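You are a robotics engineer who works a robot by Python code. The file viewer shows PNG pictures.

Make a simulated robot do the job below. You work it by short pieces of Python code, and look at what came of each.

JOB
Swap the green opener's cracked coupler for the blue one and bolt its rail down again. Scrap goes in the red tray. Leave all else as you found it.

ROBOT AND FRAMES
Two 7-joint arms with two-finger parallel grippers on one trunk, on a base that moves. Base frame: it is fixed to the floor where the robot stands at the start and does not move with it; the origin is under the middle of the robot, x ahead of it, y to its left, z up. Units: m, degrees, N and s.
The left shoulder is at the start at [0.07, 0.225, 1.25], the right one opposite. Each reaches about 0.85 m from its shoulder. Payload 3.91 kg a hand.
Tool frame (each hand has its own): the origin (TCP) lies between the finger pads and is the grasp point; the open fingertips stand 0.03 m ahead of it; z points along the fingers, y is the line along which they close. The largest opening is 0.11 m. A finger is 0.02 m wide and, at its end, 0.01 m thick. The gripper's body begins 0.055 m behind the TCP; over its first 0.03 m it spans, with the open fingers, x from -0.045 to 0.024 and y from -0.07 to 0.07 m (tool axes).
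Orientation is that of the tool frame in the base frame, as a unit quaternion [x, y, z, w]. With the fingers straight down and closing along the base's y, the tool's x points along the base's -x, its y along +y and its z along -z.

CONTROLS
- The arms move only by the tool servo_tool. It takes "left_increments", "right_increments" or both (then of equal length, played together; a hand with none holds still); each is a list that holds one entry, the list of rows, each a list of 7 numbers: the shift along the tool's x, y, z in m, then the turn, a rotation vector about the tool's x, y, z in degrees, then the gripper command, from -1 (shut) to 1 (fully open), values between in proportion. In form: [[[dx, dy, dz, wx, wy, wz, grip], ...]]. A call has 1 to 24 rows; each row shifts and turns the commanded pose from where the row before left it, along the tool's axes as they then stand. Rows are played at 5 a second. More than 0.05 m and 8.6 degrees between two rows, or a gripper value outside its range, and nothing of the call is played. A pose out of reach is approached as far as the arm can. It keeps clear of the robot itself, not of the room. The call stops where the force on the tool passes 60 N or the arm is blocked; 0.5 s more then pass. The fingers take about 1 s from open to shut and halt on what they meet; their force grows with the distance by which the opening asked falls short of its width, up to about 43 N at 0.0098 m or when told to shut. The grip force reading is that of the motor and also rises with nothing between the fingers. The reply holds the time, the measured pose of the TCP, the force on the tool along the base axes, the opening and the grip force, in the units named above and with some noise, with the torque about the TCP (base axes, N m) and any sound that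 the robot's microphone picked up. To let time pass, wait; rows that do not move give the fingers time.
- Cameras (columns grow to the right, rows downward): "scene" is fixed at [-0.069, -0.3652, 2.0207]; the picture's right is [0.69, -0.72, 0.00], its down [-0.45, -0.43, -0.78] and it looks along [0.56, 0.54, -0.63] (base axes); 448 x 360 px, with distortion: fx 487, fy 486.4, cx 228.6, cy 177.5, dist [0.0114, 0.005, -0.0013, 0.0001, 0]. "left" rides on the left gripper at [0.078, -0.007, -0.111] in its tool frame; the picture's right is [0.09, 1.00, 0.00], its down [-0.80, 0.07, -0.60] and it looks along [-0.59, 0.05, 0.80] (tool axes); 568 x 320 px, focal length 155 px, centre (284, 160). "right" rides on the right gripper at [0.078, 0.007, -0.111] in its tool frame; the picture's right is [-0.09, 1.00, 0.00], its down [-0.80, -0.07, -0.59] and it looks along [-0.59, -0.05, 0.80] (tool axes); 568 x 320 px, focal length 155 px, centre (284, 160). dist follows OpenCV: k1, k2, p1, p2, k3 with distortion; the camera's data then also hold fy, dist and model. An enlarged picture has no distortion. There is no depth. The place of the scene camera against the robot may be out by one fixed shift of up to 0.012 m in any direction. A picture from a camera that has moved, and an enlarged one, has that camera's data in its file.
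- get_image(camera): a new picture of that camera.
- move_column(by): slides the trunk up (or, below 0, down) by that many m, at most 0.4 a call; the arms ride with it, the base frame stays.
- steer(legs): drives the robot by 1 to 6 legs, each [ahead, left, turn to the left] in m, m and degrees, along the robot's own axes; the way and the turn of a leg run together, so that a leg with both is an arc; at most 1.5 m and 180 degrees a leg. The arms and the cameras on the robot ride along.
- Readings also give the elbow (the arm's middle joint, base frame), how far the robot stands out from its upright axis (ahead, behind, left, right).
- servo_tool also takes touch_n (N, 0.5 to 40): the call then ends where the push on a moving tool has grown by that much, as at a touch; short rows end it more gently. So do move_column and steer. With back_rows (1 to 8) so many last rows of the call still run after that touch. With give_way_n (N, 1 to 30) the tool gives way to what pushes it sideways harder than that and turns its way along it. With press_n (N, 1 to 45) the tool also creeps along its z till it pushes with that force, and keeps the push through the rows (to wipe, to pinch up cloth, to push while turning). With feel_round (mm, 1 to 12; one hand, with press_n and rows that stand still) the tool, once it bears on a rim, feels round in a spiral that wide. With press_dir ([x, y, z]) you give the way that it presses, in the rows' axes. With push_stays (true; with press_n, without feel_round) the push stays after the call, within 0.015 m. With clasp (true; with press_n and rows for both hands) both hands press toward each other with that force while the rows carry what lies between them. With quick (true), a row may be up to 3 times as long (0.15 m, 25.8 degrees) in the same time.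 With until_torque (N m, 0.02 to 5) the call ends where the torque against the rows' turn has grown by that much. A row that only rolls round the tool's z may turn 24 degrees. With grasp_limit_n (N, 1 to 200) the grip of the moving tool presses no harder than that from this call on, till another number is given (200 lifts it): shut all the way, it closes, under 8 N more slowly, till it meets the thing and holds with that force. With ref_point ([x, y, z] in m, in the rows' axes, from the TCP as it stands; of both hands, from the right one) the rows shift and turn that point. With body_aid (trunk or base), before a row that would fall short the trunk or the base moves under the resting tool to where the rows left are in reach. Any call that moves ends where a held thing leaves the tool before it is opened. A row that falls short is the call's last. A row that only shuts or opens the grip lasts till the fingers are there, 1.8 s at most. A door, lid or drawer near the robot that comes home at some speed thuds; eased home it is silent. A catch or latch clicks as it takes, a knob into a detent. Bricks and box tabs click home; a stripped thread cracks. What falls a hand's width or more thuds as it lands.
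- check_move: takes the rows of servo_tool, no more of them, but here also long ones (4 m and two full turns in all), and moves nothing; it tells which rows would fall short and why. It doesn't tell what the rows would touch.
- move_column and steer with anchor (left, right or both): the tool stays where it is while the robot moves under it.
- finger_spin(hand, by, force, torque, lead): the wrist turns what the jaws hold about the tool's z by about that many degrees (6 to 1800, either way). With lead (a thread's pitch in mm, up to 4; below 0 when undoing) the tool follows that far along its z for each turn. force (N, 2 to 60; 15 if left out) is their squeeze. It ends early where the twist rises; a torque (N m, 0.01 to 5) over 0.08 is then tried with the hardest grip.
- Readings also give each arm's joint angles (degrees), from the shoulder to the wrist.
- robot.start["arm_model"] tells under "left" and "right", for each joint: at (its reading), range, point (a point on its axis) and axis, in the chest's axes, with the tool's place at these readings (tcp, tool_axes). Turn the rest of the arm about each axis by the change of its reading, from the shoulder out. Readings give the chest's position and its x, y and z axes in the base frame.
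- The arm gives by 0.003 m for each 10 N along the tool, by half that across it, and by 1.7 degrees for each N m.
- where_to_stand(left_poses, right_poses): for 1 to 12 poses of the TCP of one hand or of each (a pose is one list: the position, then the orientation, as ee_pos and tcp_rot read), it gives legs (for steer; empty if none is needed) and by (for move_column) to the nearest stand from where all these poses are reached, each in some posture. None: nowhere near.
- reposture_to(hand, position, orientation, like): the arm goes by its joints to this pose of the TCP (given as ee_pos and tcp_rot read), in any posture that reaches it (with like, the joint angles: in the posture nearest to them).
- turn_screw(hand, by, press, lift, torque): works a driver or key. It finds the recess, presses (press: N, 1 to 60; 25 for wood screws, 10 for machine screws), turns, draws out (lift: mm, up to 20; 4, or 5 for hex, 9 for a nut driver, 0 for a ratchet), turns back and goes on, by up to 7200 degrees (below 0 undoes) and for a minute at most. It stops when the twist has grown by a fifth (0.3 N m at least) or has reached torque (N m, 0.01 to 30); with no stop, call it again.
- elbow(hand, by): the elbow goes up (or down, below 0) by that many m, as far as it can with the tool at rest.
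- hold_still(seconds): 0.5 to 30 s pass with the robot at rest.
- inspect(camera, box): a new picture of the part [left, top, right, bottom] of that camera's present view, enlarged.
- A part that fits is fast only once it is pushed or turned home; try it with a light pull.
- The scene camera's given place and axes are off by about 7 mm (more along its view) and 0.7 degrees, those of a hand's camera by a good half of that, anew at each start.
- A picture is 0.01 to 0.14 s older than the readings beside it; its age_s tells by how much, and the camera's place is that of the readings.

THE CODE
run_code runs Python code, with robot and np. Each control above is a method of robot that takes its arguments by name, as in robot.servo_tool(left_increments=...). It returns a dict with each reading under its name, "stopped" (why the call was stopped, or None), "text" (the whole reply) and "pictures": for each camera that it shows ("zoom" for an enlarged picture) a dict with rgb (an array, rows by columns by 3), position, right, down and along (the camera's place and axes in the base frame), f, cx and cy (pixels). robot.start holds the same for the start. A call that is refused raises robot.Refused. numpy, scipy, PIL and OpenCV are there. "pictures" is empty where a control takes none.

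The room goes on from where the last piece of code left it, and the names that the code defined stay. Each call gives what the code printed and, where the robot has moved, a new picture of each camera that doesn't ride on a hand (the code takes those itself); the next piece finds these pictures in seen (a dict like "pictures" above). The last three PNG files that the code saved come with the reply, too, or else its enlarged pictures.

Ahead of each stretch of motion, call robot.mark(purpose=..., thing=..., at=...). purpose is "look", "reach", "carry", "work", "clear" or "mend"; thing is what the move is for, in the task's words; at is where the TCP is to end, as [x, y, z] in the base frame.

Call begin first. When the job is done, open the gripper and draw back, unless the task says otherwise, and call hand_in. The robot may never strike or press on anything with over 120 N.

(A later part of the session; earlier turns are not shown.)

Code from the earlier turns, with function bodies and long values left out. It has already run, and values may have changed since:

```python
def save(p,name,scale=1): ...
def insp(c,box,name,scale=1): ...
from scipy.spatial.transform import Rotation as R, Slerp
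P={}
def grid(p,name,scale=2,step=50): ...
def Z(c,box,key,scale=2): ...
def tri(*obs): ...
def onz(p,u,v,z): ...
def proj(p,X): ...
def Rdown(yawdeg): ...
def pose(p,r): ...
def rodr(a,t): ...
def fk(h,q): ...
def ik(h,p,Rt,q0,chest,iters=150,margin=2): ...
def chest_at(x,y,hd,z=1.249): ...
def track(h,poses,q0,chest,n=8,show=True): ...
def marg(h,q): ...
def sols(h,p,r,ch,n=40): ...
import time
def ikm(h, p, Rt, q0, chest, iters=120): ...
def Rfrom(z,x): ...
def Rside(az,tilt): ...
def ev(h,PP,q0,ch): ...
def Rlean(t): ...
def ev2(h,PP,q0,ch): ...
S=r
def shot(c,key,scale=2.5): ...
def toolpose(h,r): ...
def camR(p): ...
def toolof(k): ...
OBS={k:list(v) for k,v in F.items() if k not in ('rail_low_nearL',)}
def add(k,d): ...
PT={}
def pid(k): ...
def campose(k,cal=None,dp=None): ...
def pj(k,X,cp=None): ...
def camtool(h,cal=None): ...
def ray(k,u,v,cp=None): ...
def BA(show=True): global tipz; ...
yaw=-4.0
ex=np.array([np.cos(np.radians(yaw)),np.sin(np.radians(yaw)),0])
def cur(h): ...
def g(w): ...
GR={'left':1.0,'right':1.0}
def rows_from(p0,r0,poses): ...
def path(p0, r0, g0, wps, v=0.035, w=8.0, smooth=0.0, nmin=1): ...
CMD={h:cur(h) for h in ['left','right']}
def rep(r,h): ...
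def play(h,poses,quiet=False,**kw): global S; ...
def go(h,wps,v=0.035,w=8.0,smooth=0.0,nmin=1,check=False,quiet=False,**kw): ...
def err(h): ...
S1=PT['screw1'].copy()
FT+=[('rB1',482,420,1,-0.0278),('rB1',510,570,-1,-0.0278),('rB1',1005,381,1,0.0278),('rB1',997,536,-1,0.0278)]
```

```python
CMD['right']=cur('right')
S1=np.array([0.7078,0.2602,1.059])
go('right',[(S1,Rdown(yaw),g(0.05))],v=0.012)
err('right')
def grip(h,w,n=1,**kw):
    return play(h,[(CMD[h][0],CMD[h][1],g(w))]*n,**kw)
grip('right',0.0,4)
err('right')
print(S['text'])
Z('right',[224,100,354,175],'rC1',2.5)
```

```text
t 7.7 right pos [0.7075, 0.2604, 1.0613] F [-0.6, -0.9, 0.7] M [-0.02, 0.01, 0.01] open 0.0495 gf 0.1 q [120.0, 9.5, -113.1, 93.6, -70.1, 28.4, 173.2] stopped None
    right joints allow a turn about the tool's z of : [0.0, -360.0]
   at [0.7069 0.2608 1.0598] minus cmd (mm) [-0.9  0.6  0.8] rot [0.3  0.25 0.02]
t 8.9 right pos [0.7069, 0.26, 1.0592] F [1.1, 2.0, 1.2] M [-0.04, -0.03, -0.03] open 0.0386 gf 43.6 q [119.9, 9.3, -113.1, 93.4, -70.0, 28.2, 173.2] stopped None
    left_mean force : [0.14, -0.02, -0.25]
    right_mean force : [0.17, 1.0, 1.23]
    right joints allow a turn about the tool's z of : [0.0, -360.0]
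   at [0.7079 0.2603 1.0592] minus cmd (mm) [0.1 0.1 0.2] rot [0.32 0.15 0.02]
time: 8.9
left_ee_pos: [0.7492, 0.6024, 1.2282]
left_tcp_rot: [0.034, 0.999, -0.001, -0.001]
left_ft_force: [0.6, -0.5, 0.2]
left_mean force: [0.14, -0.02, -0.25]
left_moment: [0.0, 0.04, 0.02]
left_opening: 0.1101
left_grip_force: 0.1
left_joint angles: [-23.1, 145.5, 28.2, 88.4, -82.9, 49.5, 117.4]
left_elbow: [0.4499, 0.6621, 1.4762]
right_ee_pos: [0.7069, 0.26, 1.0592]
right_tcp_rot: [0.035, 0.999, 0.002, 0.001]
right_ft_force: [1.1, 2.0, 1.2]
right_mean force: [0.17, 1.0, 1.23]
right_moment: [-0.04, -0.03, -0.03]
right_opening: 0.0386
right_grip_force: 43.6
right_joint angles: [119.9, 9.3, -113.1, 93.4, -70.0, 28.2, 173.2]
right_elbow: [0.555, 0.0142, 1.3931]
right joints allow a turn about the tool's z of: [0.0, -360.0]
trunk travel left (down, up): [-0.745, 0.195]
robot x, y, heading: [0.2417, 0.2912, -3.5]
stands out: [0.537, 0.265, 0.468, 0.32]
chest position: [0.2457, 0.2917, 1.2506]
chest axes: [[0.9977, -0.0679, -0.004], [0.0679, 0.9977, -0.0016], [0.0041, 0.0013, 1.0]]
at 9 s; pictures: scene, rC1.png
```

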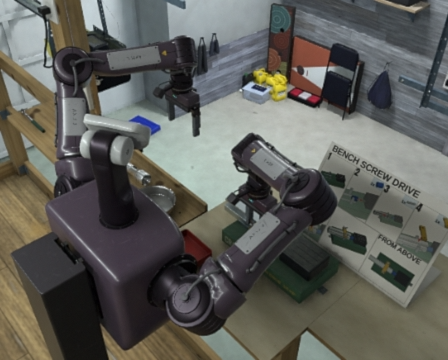

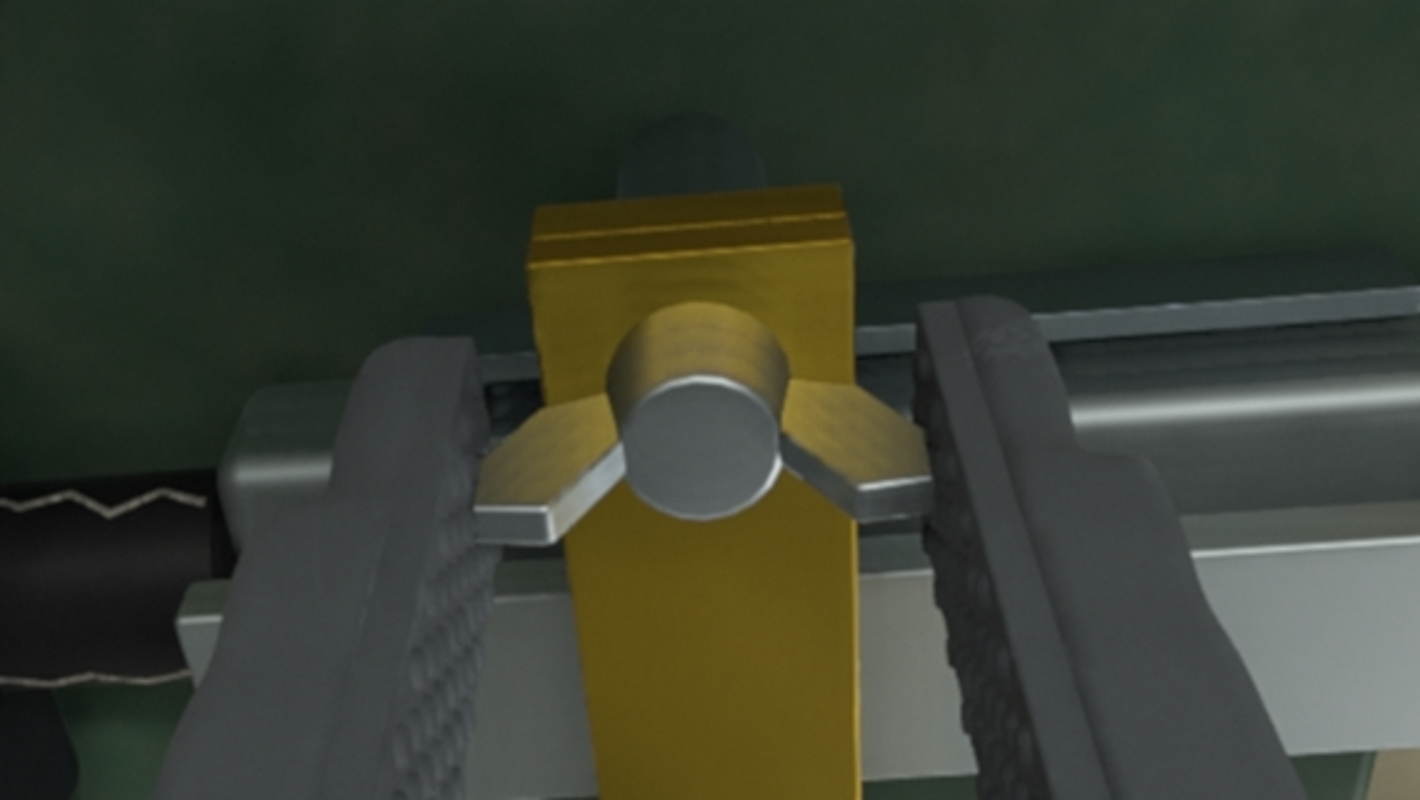

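```python
robot.mark(purpose='work',thing='near wing screw (undo)',at=[float(x) for x in S1])
def turn_poses(c,z0,z1,y0,y1,gr,step=22.5):
    n=int(np.ceil(abs(y1-y0)/step-1e-6))
    return [(np.array([c[0],c[1],z0+(z1-z0)*s]),Rdown(y0+(y1-y0)*s),gr) for s in np.linspace(0,1,n+1)[1:]]
play('right',turn_poses(S1,1.059,1.059,yaw,yaw+10,-1,5))
play('right',turn_poses(S1,1.059,1.0594,yaw+10,yaw+90,-1,16));err('right')
Z('right',[194,70,424,190],'rC2',2.5);Z('left',[20,45,160,128],'lC2',2.5)
```

```text
t 9.7 right pos [0.7069, 0.2601, 1.0592] F [0.2, 0.9, 2.0] M [-0.02, -0.04, -0.07] open 0.0386 gf 43.5 q [120.7, 9.0, -114.1, 93.6, -69.0, 28.9, 163.7] stopped None
    right joints allow a turn about the tool's z of : [10.0, -360.0]
t 11.1 right pos [0.7069, 0.2617, 1.0615] F [2.2, 5.2, 0.1] M [0.17, 0.13, -0.02] open 0.0386 gf 43.2 q [130.0, 5.2, -125.1, 96.7, -54.3, 36.1, 90.3] stopped None
    right joints allow a turn about the tool's z of : [90.0, -280.0]
   at [0.7077 0.2621 1.0602] minus cmd (mm) [-0.1  1.9  0.8] rot [0.21 0.08 0.41]
at 11 s; pictures: scene, rC2.png, lC2.png
```

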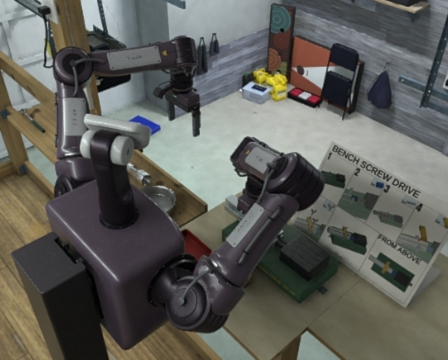

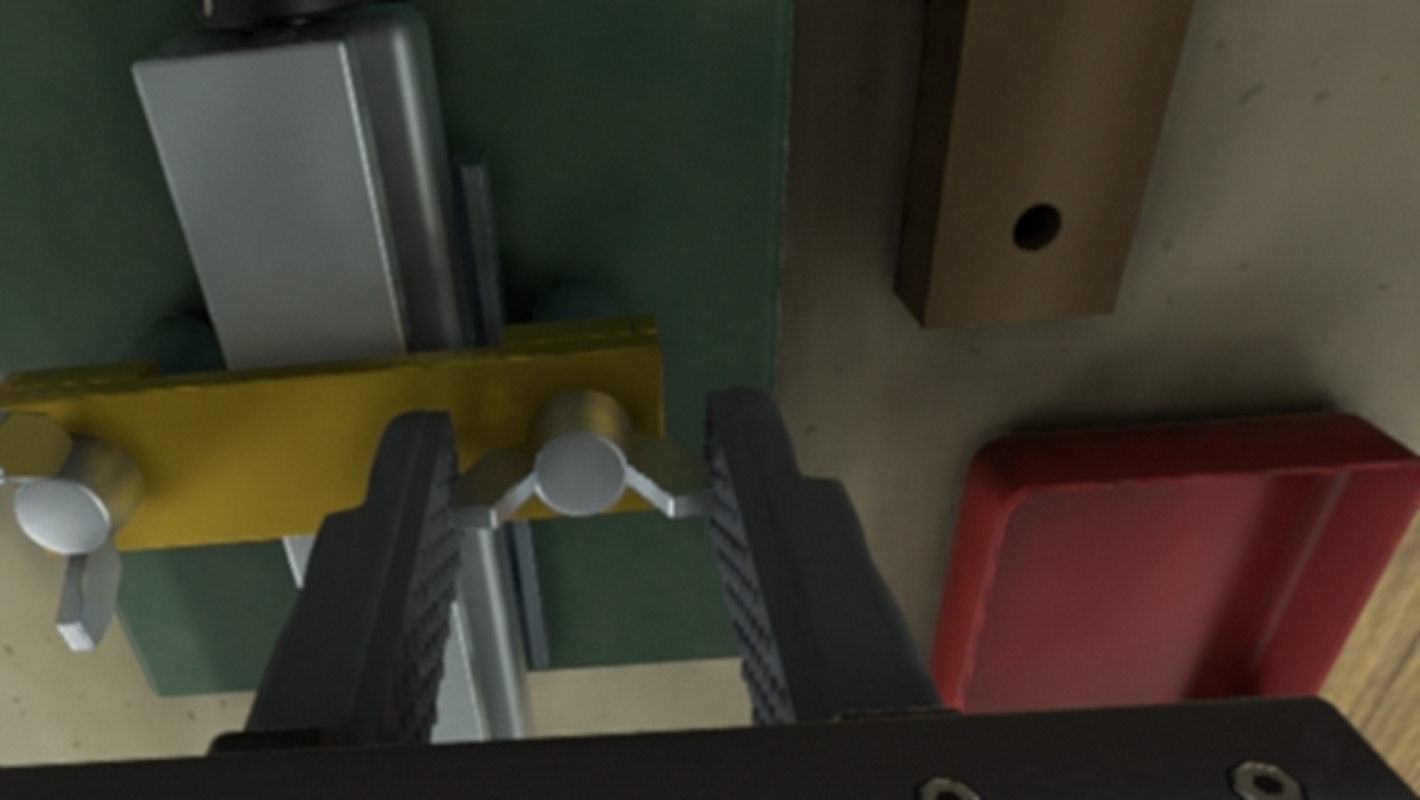

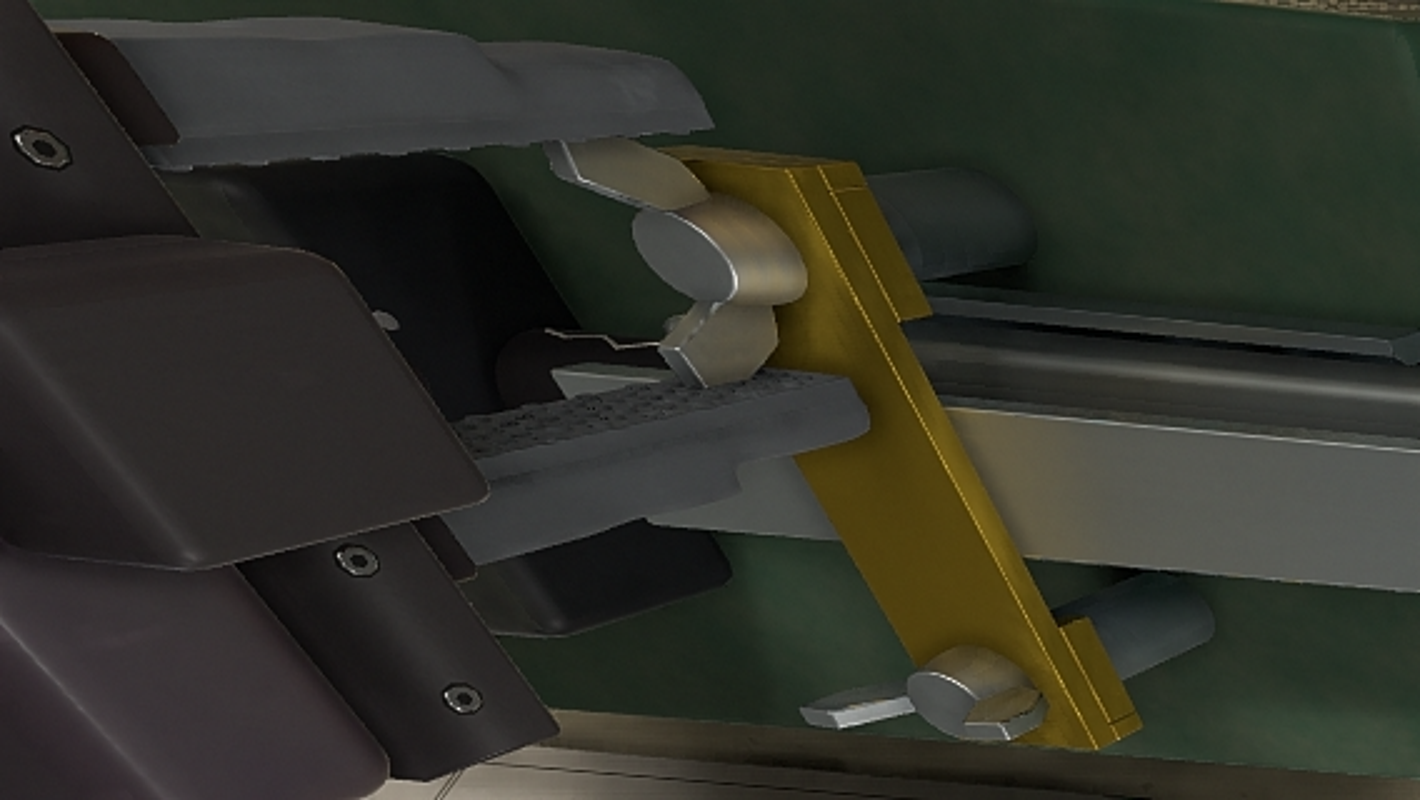

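```python
S1[:2]+=[0.0003,0.0008]
play('right',turn_poses(S1,1.0594,1.0598,yaw+90,yaw+180,-1,18));err('right')
Z('right',[154,20,414,190],'rC3',2.5)
play('right',turn_poses(S1,1.0598,1.0604,yaw+180,yaw+270,-1,18));err('right')
Z('right',[164,60,404,190],'rC4',2.5);Z('left',[20,45,160,128],'lC4',2.5)
```

```text
t 12.5 right pos [0.7065, 0.2613, 1.0618] F [-2.5, 3.1, 0.6] M [-0.09, 0.09, -0.01] open 0.0386 gf 43.1 q [136.1, 0.7, -133.0, 97.9, -42.5, 40.8, 6.3] stopped None
    right joints allow a turn about the tool's z of : [180.0, -190.0]
   at [0.7075 0.2605 1.0601] minus cmd (mm) [-0.6 -0.5  0.3] rot [-0.16  0.33  0.42]
t 13.8 right pos [0.7074, 0.2613, 1.0613] F [-2.0, -0.5, -1.6] M [0.03, -0.02, 0.02] open 0.0386 gf 42.8 q [135.4, 1.4, -131.8, 98.0, -44.3, 39.7, -84.2] stopped None
    right joints allow a turn about the tool's z of : [270.0, -100.0]
   at [0.7077 0.2618 1.0599] minus cmd (mm) [-0.4  0.8 -0.5] rot [ 0.08 -0.1   0.31]
at 14 s; pictures: scene, rC3.png, rC4.png, lC4.png
```

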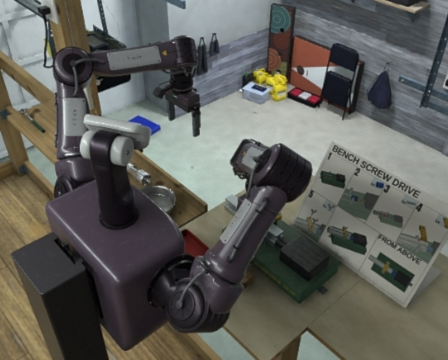

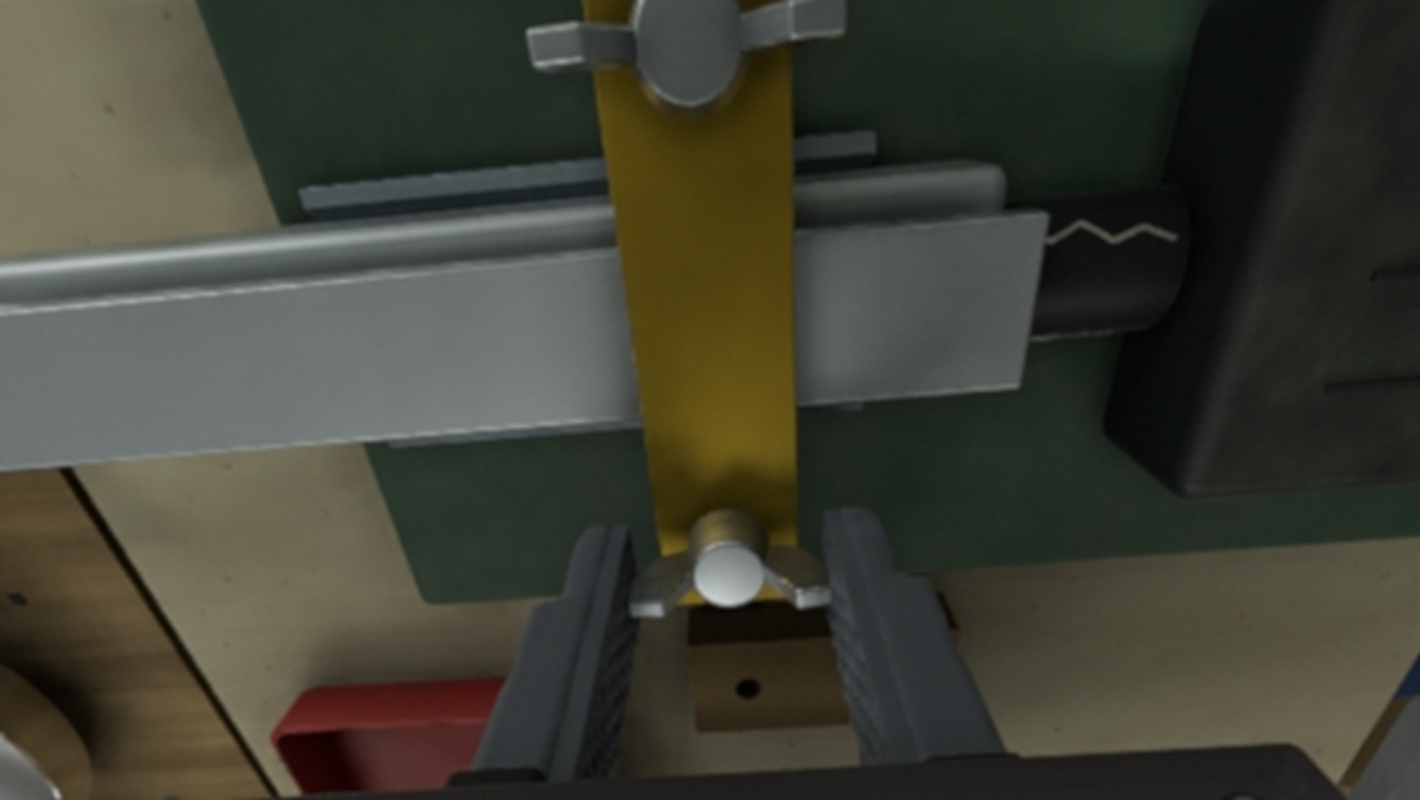

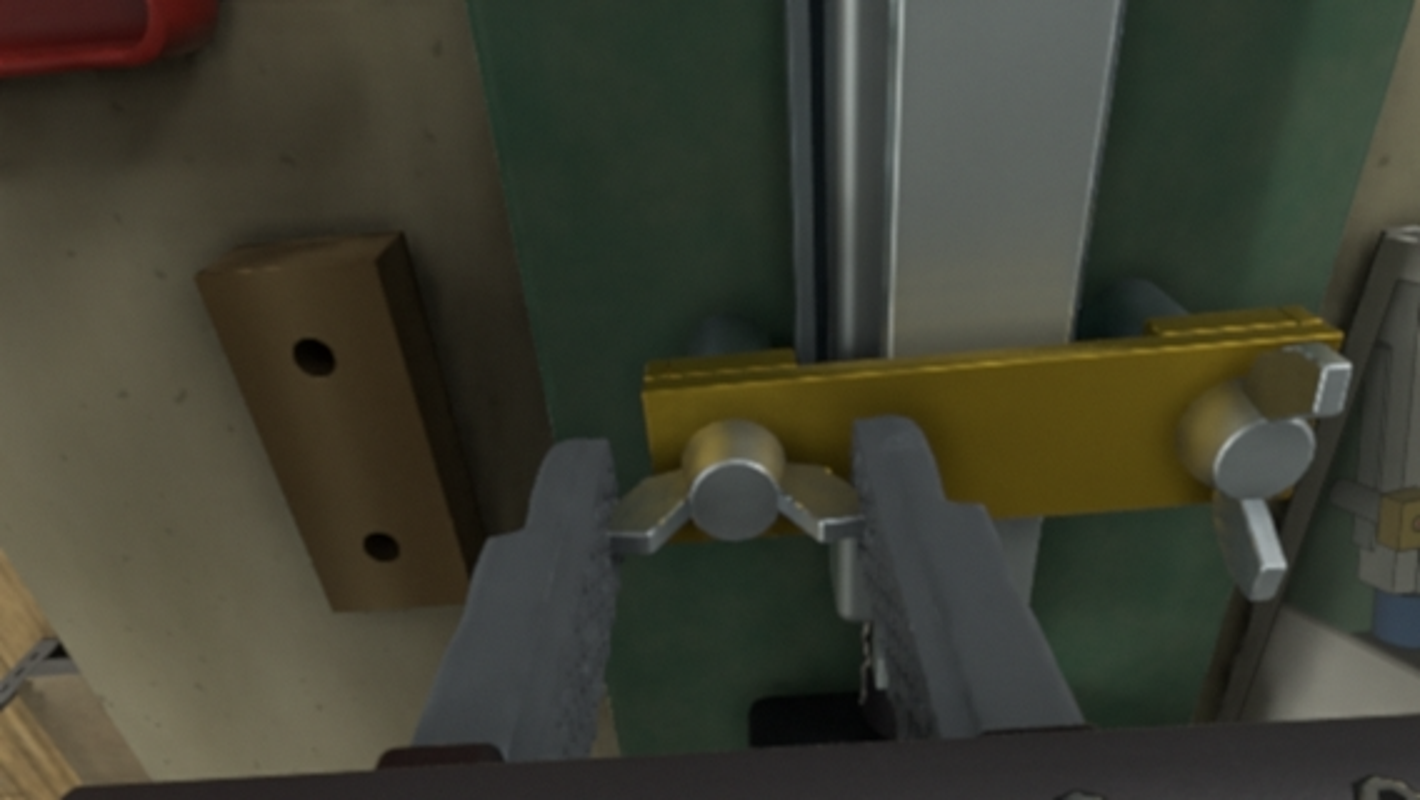

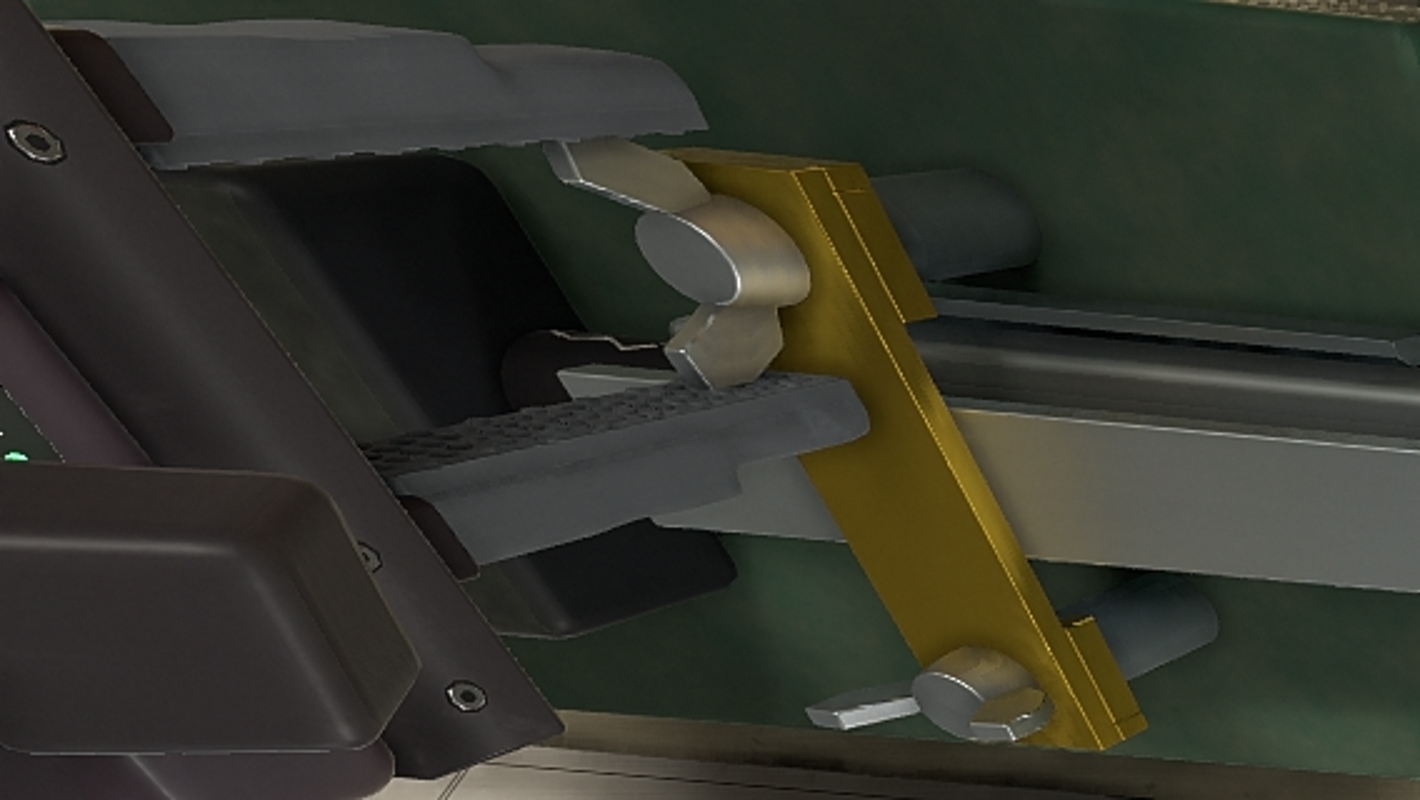

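```python
add('rC1',{'screw1':(701,448),'clamp_top_nearL':(853,239),'clamp_top_nearR':(529,267)})
add('rC2',{'rail_top_farR':(133,65),'rail_top_nearR':(343,42),'holeL':(1037,227),'blk_top_farL':(926,328),'blk_top_nearL':(1114,312),'screw2':(62,516),'w2L':(76,637),'clamp_top_nearR':(661,345)})
add('rC3',{'rail_top_farR':(1048,212),'rail_top_nearR':(1019,387),'holeL':(748,688),'blk_top_farL':(689,644),'blk_top_nearL':(697,731),'w2L':(556,50),'w2R':(818,18)})
add('rC4',{'holeL':(314,357),'holeR':(381,547),'blk_top_nearL':(197,273),'blk_top_farL':(376,260),'blk_top_nearR':(333,611),'screw2':(1264,458),'w2L':(1332,388),'w2R':(1269,583),'clamp_top_nearL':(643,392),'clamp_top_farL':(1342,335)})
import inspect as _i
t=time.time();BA();print(time.time()-t)
def undo_stroke(c,rise=0.0016,lead=0.000625):
    z=CMD['right'][0][2];zb=z-rise+lead
    ps=[(CMD['right'][0],CMD['right'][1],g(0.049))]+turn_poses(c,z,zb,yaw+270,yaw+90,g(0.049))
    ps+=[(ps[-1][0],ps[-1][1],-1.0)]+turn_poses(c,zb,zb+rise,yaw+90,yaw+270,-1.0)
    r=play('right',ps,quiet=True)
    print('t %.1f'%r['time'],'cmdz %.4f'%CMD['right'][0][2],r['right_ee_pos'],r['right_ft_force'],r['right_moment'],r['right_opening'],r['stopped'],[(k,r[k]) for k in r if k not in robot.start and 'joints allow' not in k])
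    return r
S1[:2]=[0.7078,0.2612]
for i in range(2): undo_stroke(S1)
Z('right',[224,100,354,175],'rD1',2.5);Z('left',[60,52,130,92],'lD1',2.5)
```

```text
outlier r0 screw1 [-3.8 -0.6]
  outlier rA1 clamp_top_nearR [0.6 3.8]
  tip rf1 [-2.1  1.6]  tip rf1 [1.7 0.2]  tip rf2 [-2.6 -0.6]  tip rf2 [-1.1  2.4]  tip rB1 [1.6 0.7]  tip rB1 [ 3.7 -1.5]  tip rB1 [-3.8  0.7]  tip rB1 [-2.4 -0.6]
cost 72.58183589303228 302 tip [0.0299 0.0095]
scene [  0.5   1.6 -10.3] [-0.31  0.2  -0.49]
left [-1.4 -2.4 -5.1] [0.08 0.27 0.1 ]
right [-2.9 -0.8  6.8] [-0.25 -0.36 -0.39]
  dp ('left', 0.409, 0.3371, 1.3401) [ 0.  -0.2  0. ] [-0.02 -0.01 -0.02]
  dp ('left', 0.6715, 0.5991, 1.3388) [-0.   0.2 -0. ] [0.03 0.01 0.02]
  dp ('right', 0.4256, -0.0844, 1.2871) [-0.1  0.3  0. ] [0.02 0.01 0.16]
  dp ('right', 0.628, 0.2721, 1.1991) [-0.4  0.3  0.1] [-0.02  0.04  0.11]
  dp ('right', 0.6307, 0.272, 1.1708) [-0.2  0.1  0.1] [0.   0.01 0.  ]
  dp ('right', 0.6587, 0.1789, 1.2869) [ 0.9 -0.  -0.7] [-0.02 -0.04  0.03]
  dp ('right', 0.6961, 0.1841, 1.1712) [-0.7 -1.5 -0.6] [-0.01  0.03 -0.74]
  dp ('right', 0.7194, 0.3392, 1.1713) [ 0.2 -0.8  0.5] [-0.   -0.04 -0.07]
  dp ('right', 0.7858, 0.249, 1.171) [0.9 0.3 0.2] [ 0.01 -0.01 -0.01]
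holeL [0.6052 0.2657 0.9479]
holeR [0.6012 0.2099 0.9482]
blk_top_nearL [0.5851 0.2888 0.9466]
blk_top_nearR [0.5782 0.1897 0.9471]
blk_top_farL [0.6286 0.2857 0.9475]
blk_bot_nearR [0.5784 0.1899 0.9231]
blk_bot_nearL [0.5852 0.2887 0.9233]
base_top_nearL [0.6739 0.3618 0.9694]
base_bot_nearL [0.6739 0.3621 0.9235]
screw1 [0.7077 0.2606 1.0356]
clamp_top_nearL [0.6951 0.2764 1.0237]
clamp_top_nearR [0.6932 0.2468 1.0237]
rail_top_nearL [0.7465 0.4179 1.0172]
rail_top_farL [0.7751 0.4156 1.0179]
rail_top_nearR [0.7311 0.1995 1.0172]
rail_top_farR [0.7605 0.1975 1.0172]
w1L [0.7091 0.277  1.0462]
w1R [0.7067 0.2445 1.0462]
w2R [0.7906 0.2388 1.0459]
screw2 [0.7915 0.2551 1.0356]
clamp_top_farL [0.806  0.269  1.0236]
w2L [0.7925 0.2716 1.0461]
3.272019147872925
t 19.1 cmdz 1.0610 [0.7075, 0.2618, 1.0616] [-2.0, -1.9, 0.0] [0.05, -0.04, -0.01] 0.0386 None []
t 24.4 cmdz 1.0617 [0.7061, 0.26, 1.0621] [-0.1, -0.2, -1.6] [0.05, -0.03, 0.03] 0.0386 None []
at 24 s; pictures: scene, rD1.png, lD1.png
```

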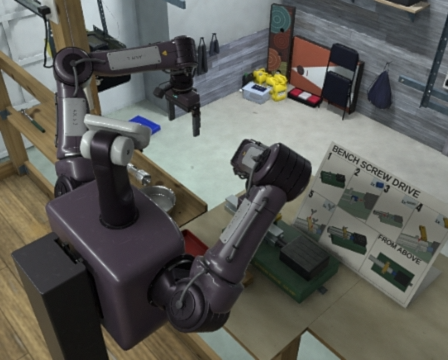

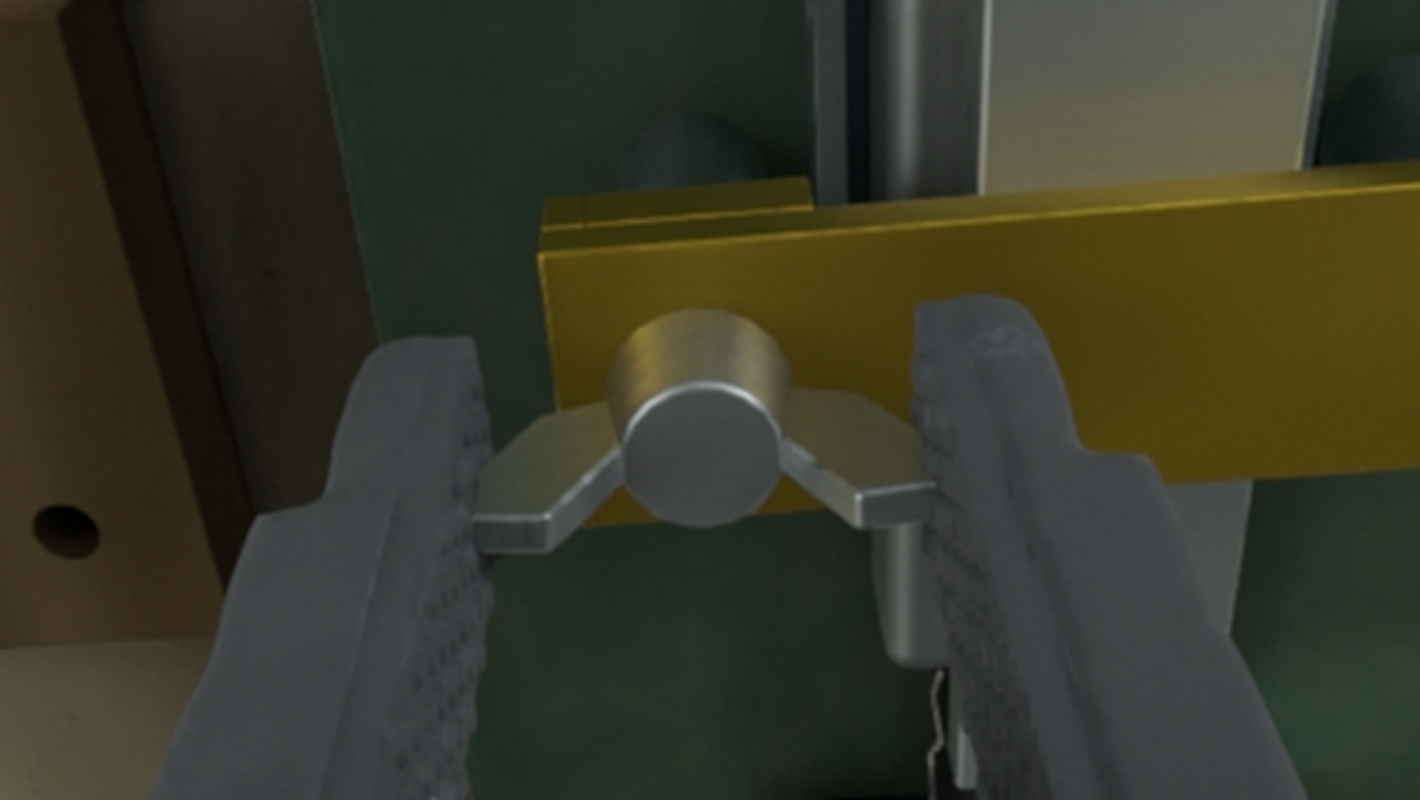

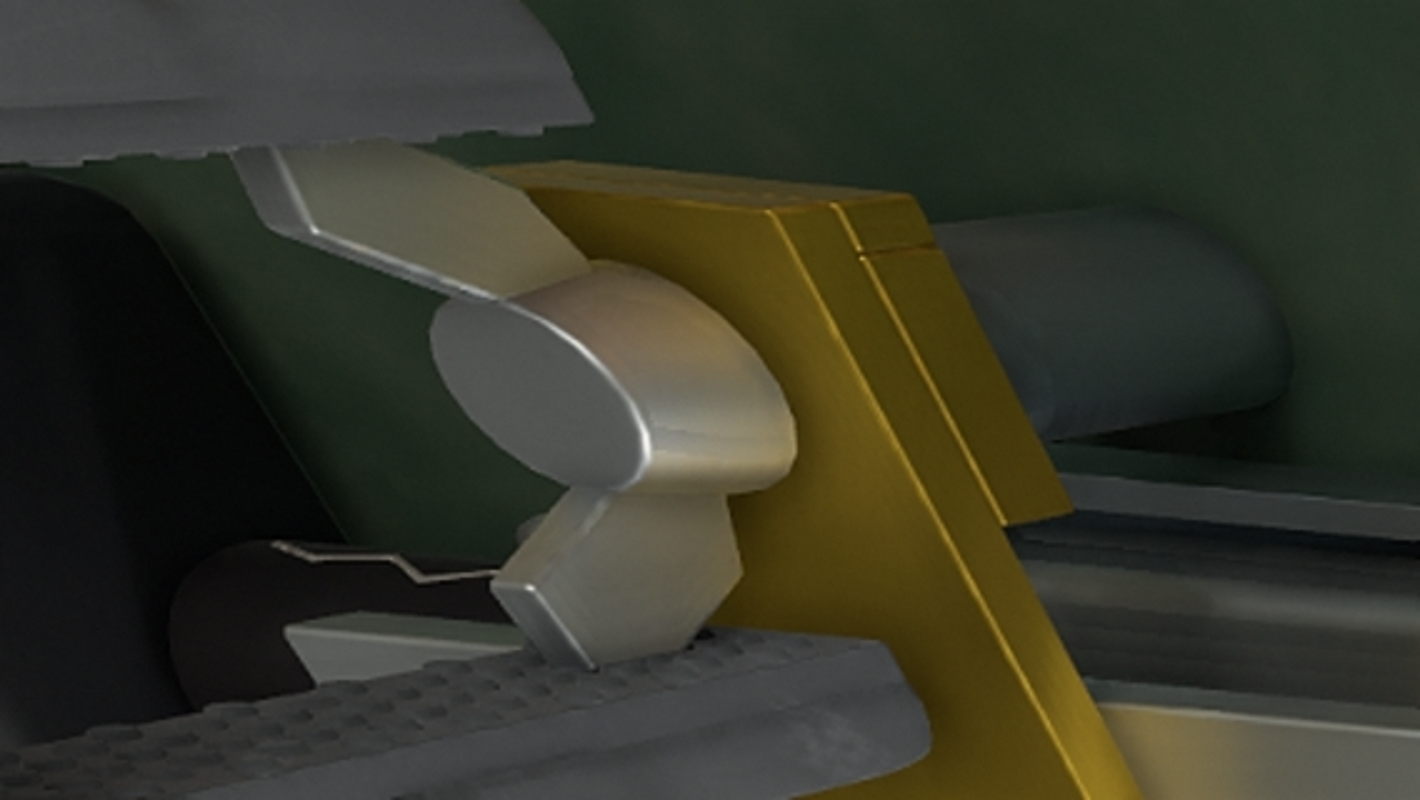

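```python
def zon(k,u,v,xy):
    o,d=ray(k,u,v);t=((np.array(xy[:2])-o[:2])@d[:2])/(d[:2]@d[:2]);return (o+t*d).round(4)
print(zon('lD1',540,396,PT['screw1']),zon('lD1',768,211,PT['clamp_top_nearL']))
OBS={n:[o for o in v if o[0]!='rC2'] for n,v in OBS.items()}
def undo_stroke(c,zb,rise=0.0028):
    z=CMD['right'][0][2]
    ps=[(CMD['right'][0],CMD['right'][1],g(0.049))]+turn_poses(c,z,zb,yaw+270,yaw+90,g(0.049))
    ps+=[(ps[-1][0],ps[-1][1],-1.0)]+turn_poses(c,zb,zb+rise,yaw+90,yaw+270,-1.0)
    r=play('right',ps,quiet=True)
    print('t %.1f'%r['time'],'cmdz %.4f'%CMD['right'][0][2],r['right_ee_pos'],r['right_ft_force'],r['right_moment'],r['right_opening'],r['stopped'],[(k,r[k]) for k in r if k not in robot.start and 'joints allow' not in k])
    return r
turned1=630
for i in range(3):
    r=undo_stroke(S1,1.059+0.00125*turned1/360);turned1+=180
    if r['stopped'] or r['right_ft_force'][2]>-2: break
print(turned1)
Z('right',[224,100,354,175],'rD1',2.5);Z('left',[60,52,130,92],'lD1',2.5)
```

```text
[0.7072 0.2606 1.0376] [0.6944 0.2763 1.0248]
t 29.5 cmdz 1.0640 [0.7078, 0.261, 1.0629] [-0.8, 1.4, -7.2] [0.05, -0.08, -0.05] 0.0386 None []
t 35.2 cmdz 1.0646 [0.7081, 0.2607, 1.0645] [-1.9, -0.5, -3.7] [0.02, -0.01, 0.02] 0.0386 None []
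t 40.3 cmdz 1.0652 [0.7074, 0.2604, 1.0661] [0.7, 1.8, -3.4] [0.03, -0.06, -0.01] 0.0386 None []
1170
at 40 s; pictures: scene, rD1.png, lD1.png
```

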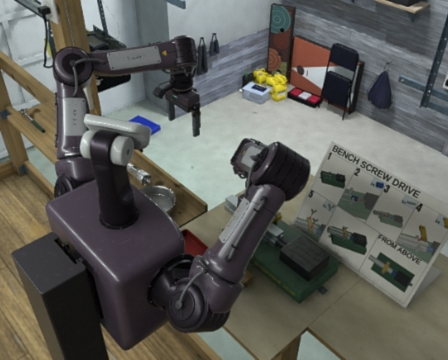

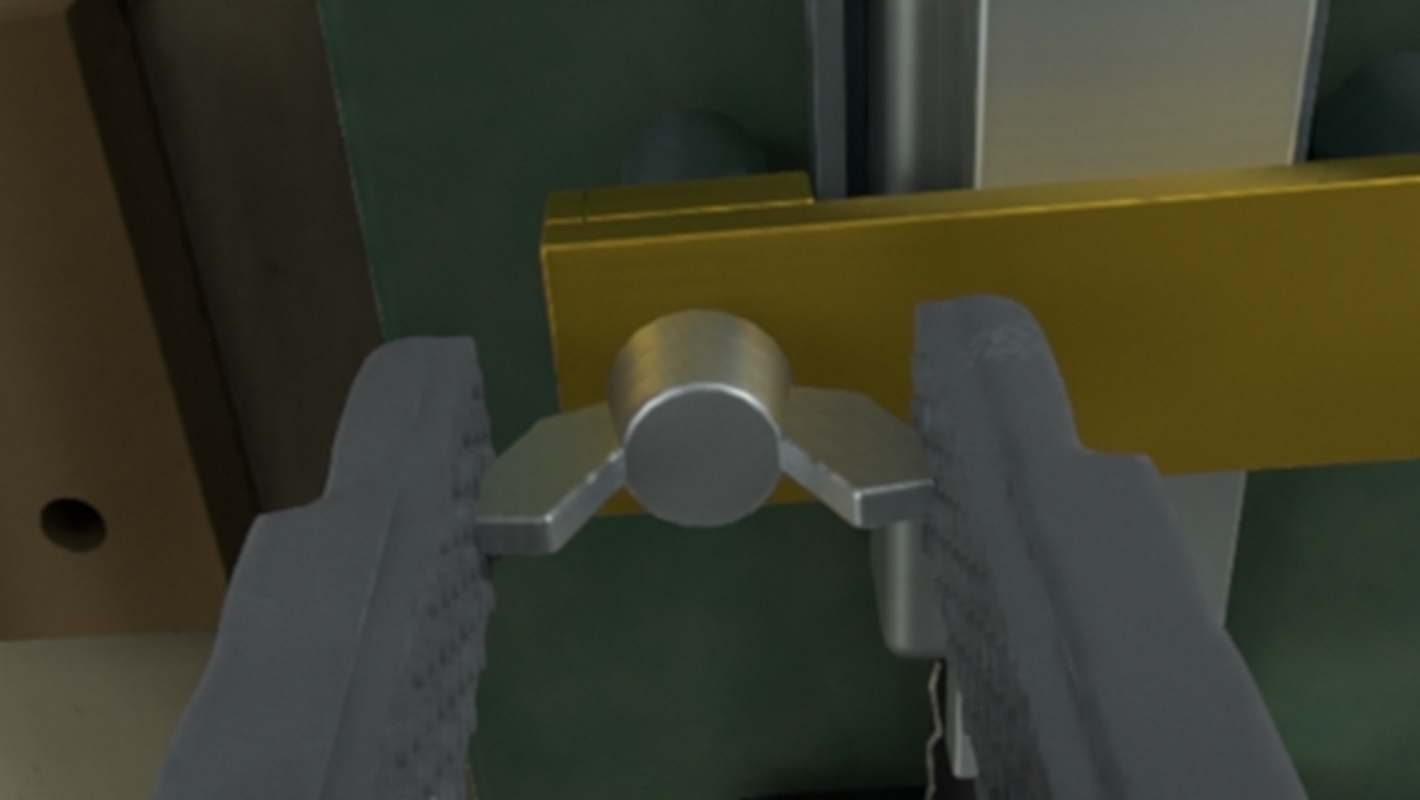

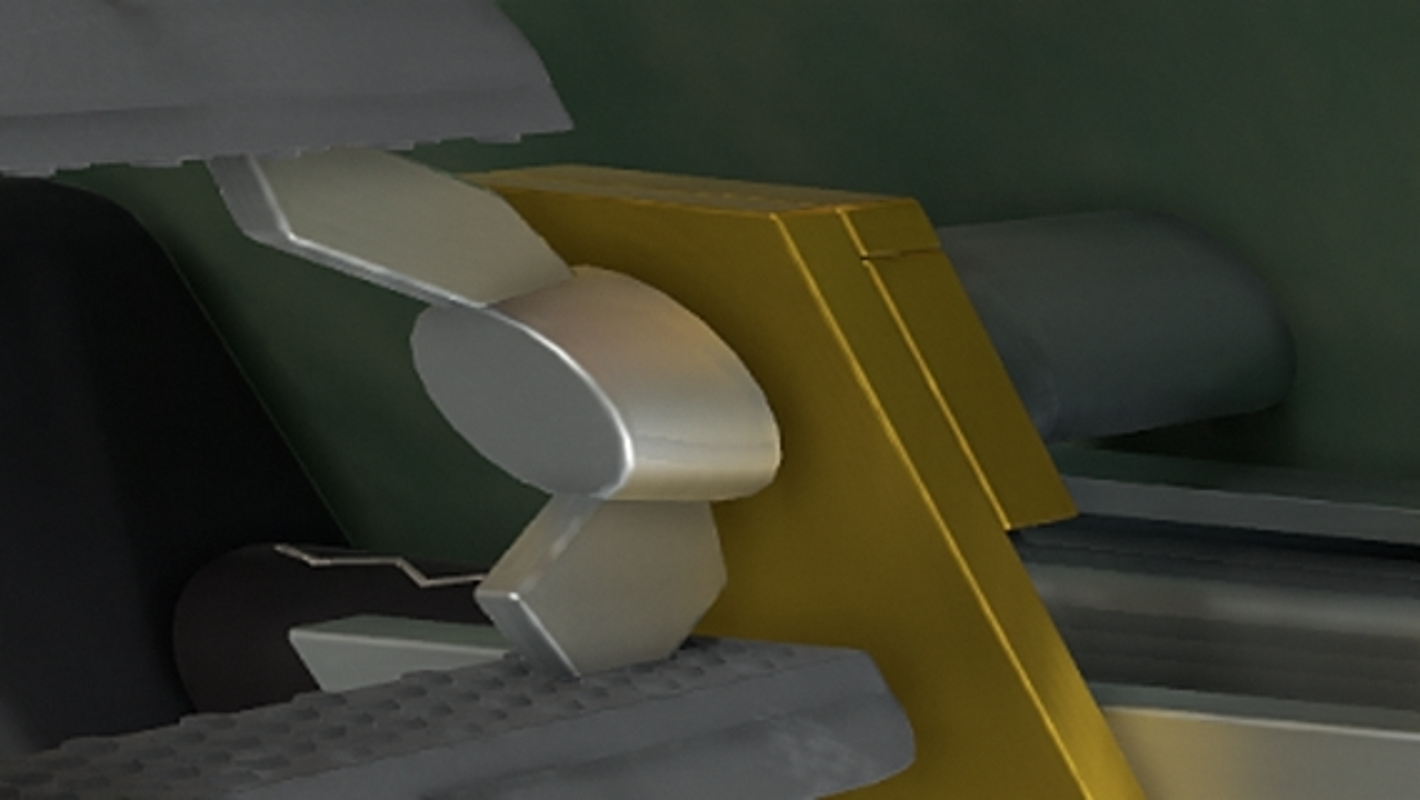

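```python
for i in range(6):
    r=undo_stroke(S1,1.059+0.00125*turned1/360,0.0033);turned1+=180
    if r['stopped'] or r['right_ft_force'][2]>-2: break
print(turned1)
Z('right',[224,100,354,175],'rD1',2.5);Z('left',[60,52,130,92],'lD1',2.5)
```

```text
t 45.8 cmdz 1.0664 [0.7074, 0.2599, 1.0663] [0.2, 1.0, -7.1] [0.04, 0.02, -0.03] 0.0386 None []
t 51.7 cmdz 1.0670 [0.7064, 0.2608, 1.0674] [-0.3, 0.2, -0.2] [0.04, -0.02, 0.01] 0.0386 None []
1530
at 52 s; pictures: scene, rD1.png, lD1.png
```

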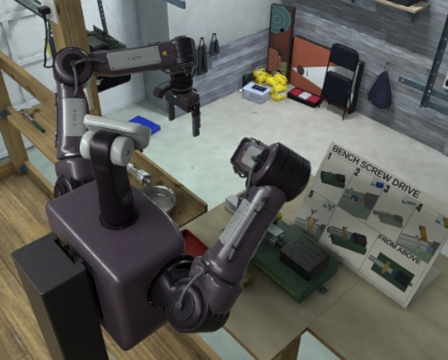

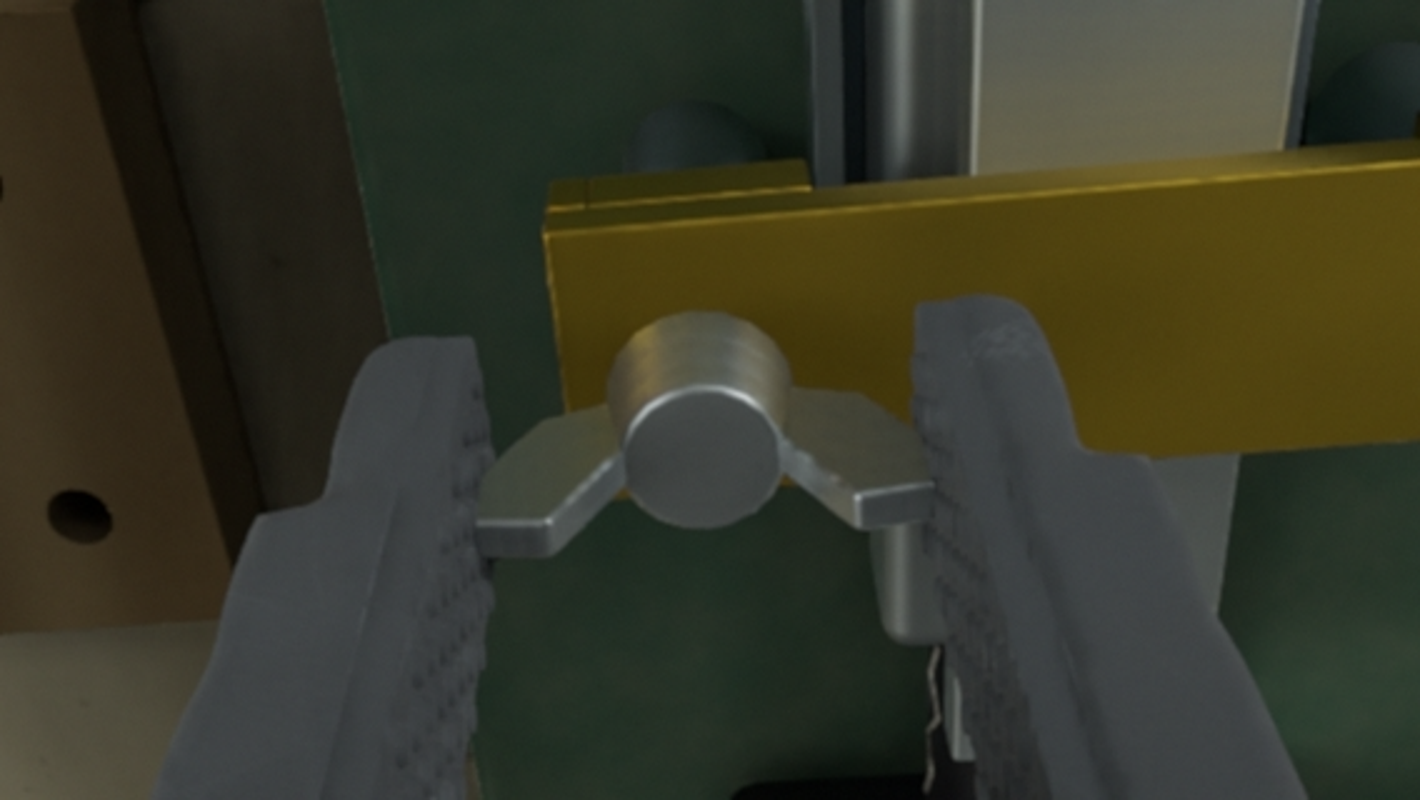

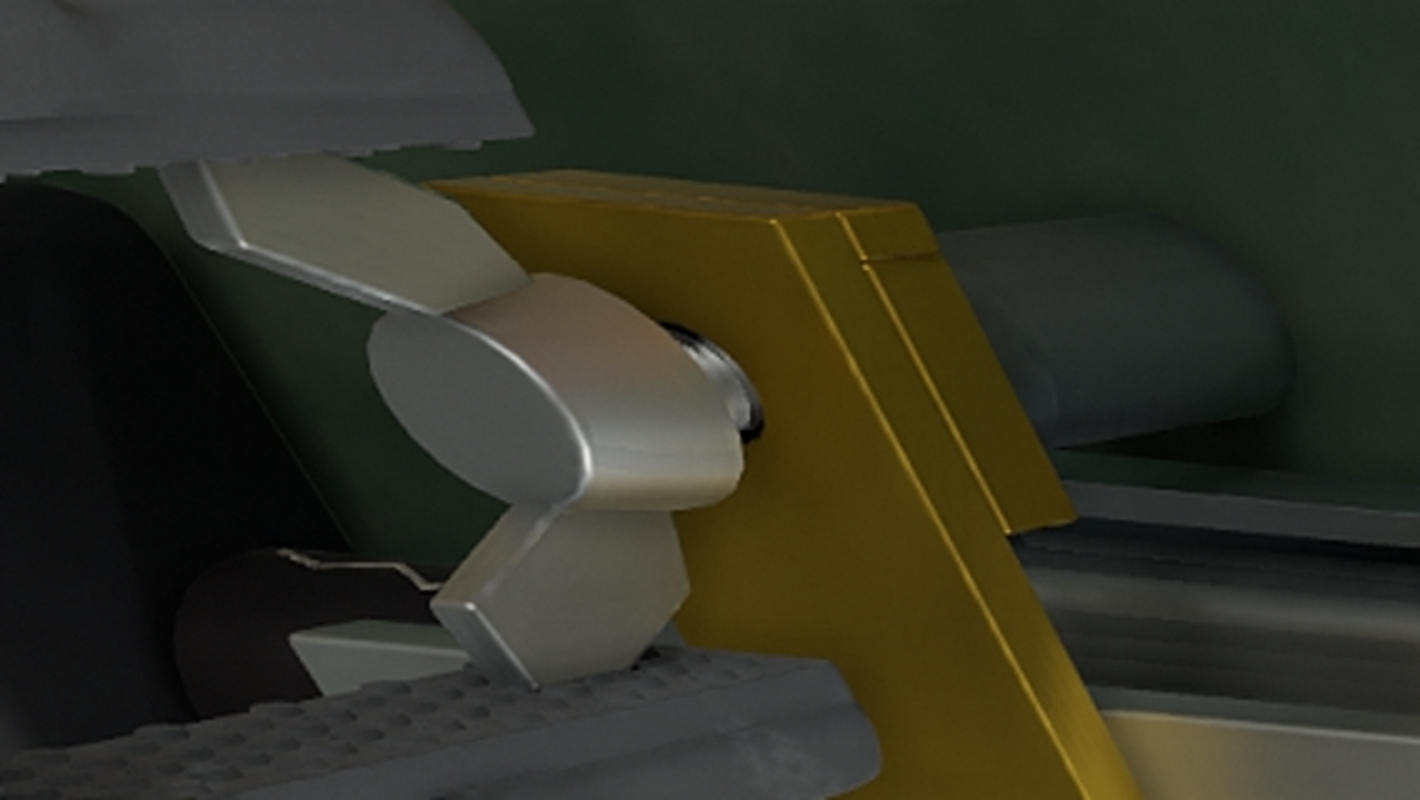

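```python
HL=PT['holeL'].copy();HR=PT['holeR'].copy()
robot.mark(purpose='carry',thing='near wing screw to the wooden block',at=[float(HL[0]),float(HL[1]),0.984])
Y270=Rdown(yaw+270)
r=go('right',[([S1[0],S1[1],1.088],Y270,-1)],v=0.005,touch_n=8)
if not r['stopped']:
    go('right',[([0.66,0.264,1.09],Y270,-1),([HL[0],HL[1],1.05],Y270,-1),([HL[0],HL[1],1.012],Y270,-1)],v=0.025,smooth=0.8)
```

```text
t 53.2 right pos [0.7071, 0.2606, 1.0895] F [-0.2, 0.4, 0.0] M [-0.02, -0.01, 0.01] open 0.0386 gf 43.0 q [139.0, 2.0, -131.4, 97.7, -44.4, 43.6, -84.3] stopped None
    right joints allow a turn about the tool's z of : [270.0, -100.0]
t 55.3 right pos [0.6036, 0.2674, 1.0141] F [-0.1, -0.2, -0.7] M [-0.03, 0.01, 0.0] open 0.0386 gf 43.5 q [134.5, 4.4, -126.4, 117.9, -42.2, 25.9, -69.7] stopped None
    right joints allow a turn about the tool's z of : [250.0, -110.0]
at 55 s; pictures: scene
```

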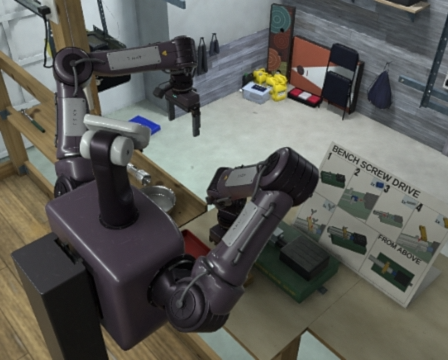

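```python
err('right')
Z('right',[224,85,354,165],'rE1',2.5);shot('left','lE')
print(pj('rE1',HL),pj('rE1',HR))
def tp(k,X): return pj(k,X,camtool(P[k]['cam'])).round(1)
for z in [0.0234,0.035,0.045,0.05,0.055,0.064]: print(z,tp('rE1',[0,0,z]))
```

```text
at [0.6045 0.2661 1.0137] minus cmd (mm) [-0.7  0.3  1.7] rot [0.26 0.07 0.06]
[703.69800802 393.6361908 ] [730.94109042 771.95832536]
0.0234 [701.1 572.5]
0.035 [699.7 514.6]
0.045 [698.6 469.9]
0.05 [698.1 449.1]
0.055 [697.6 429.3]
0.064 [696.8 395.9]
at 55 s; pictures: rE1.png, lE.png
```

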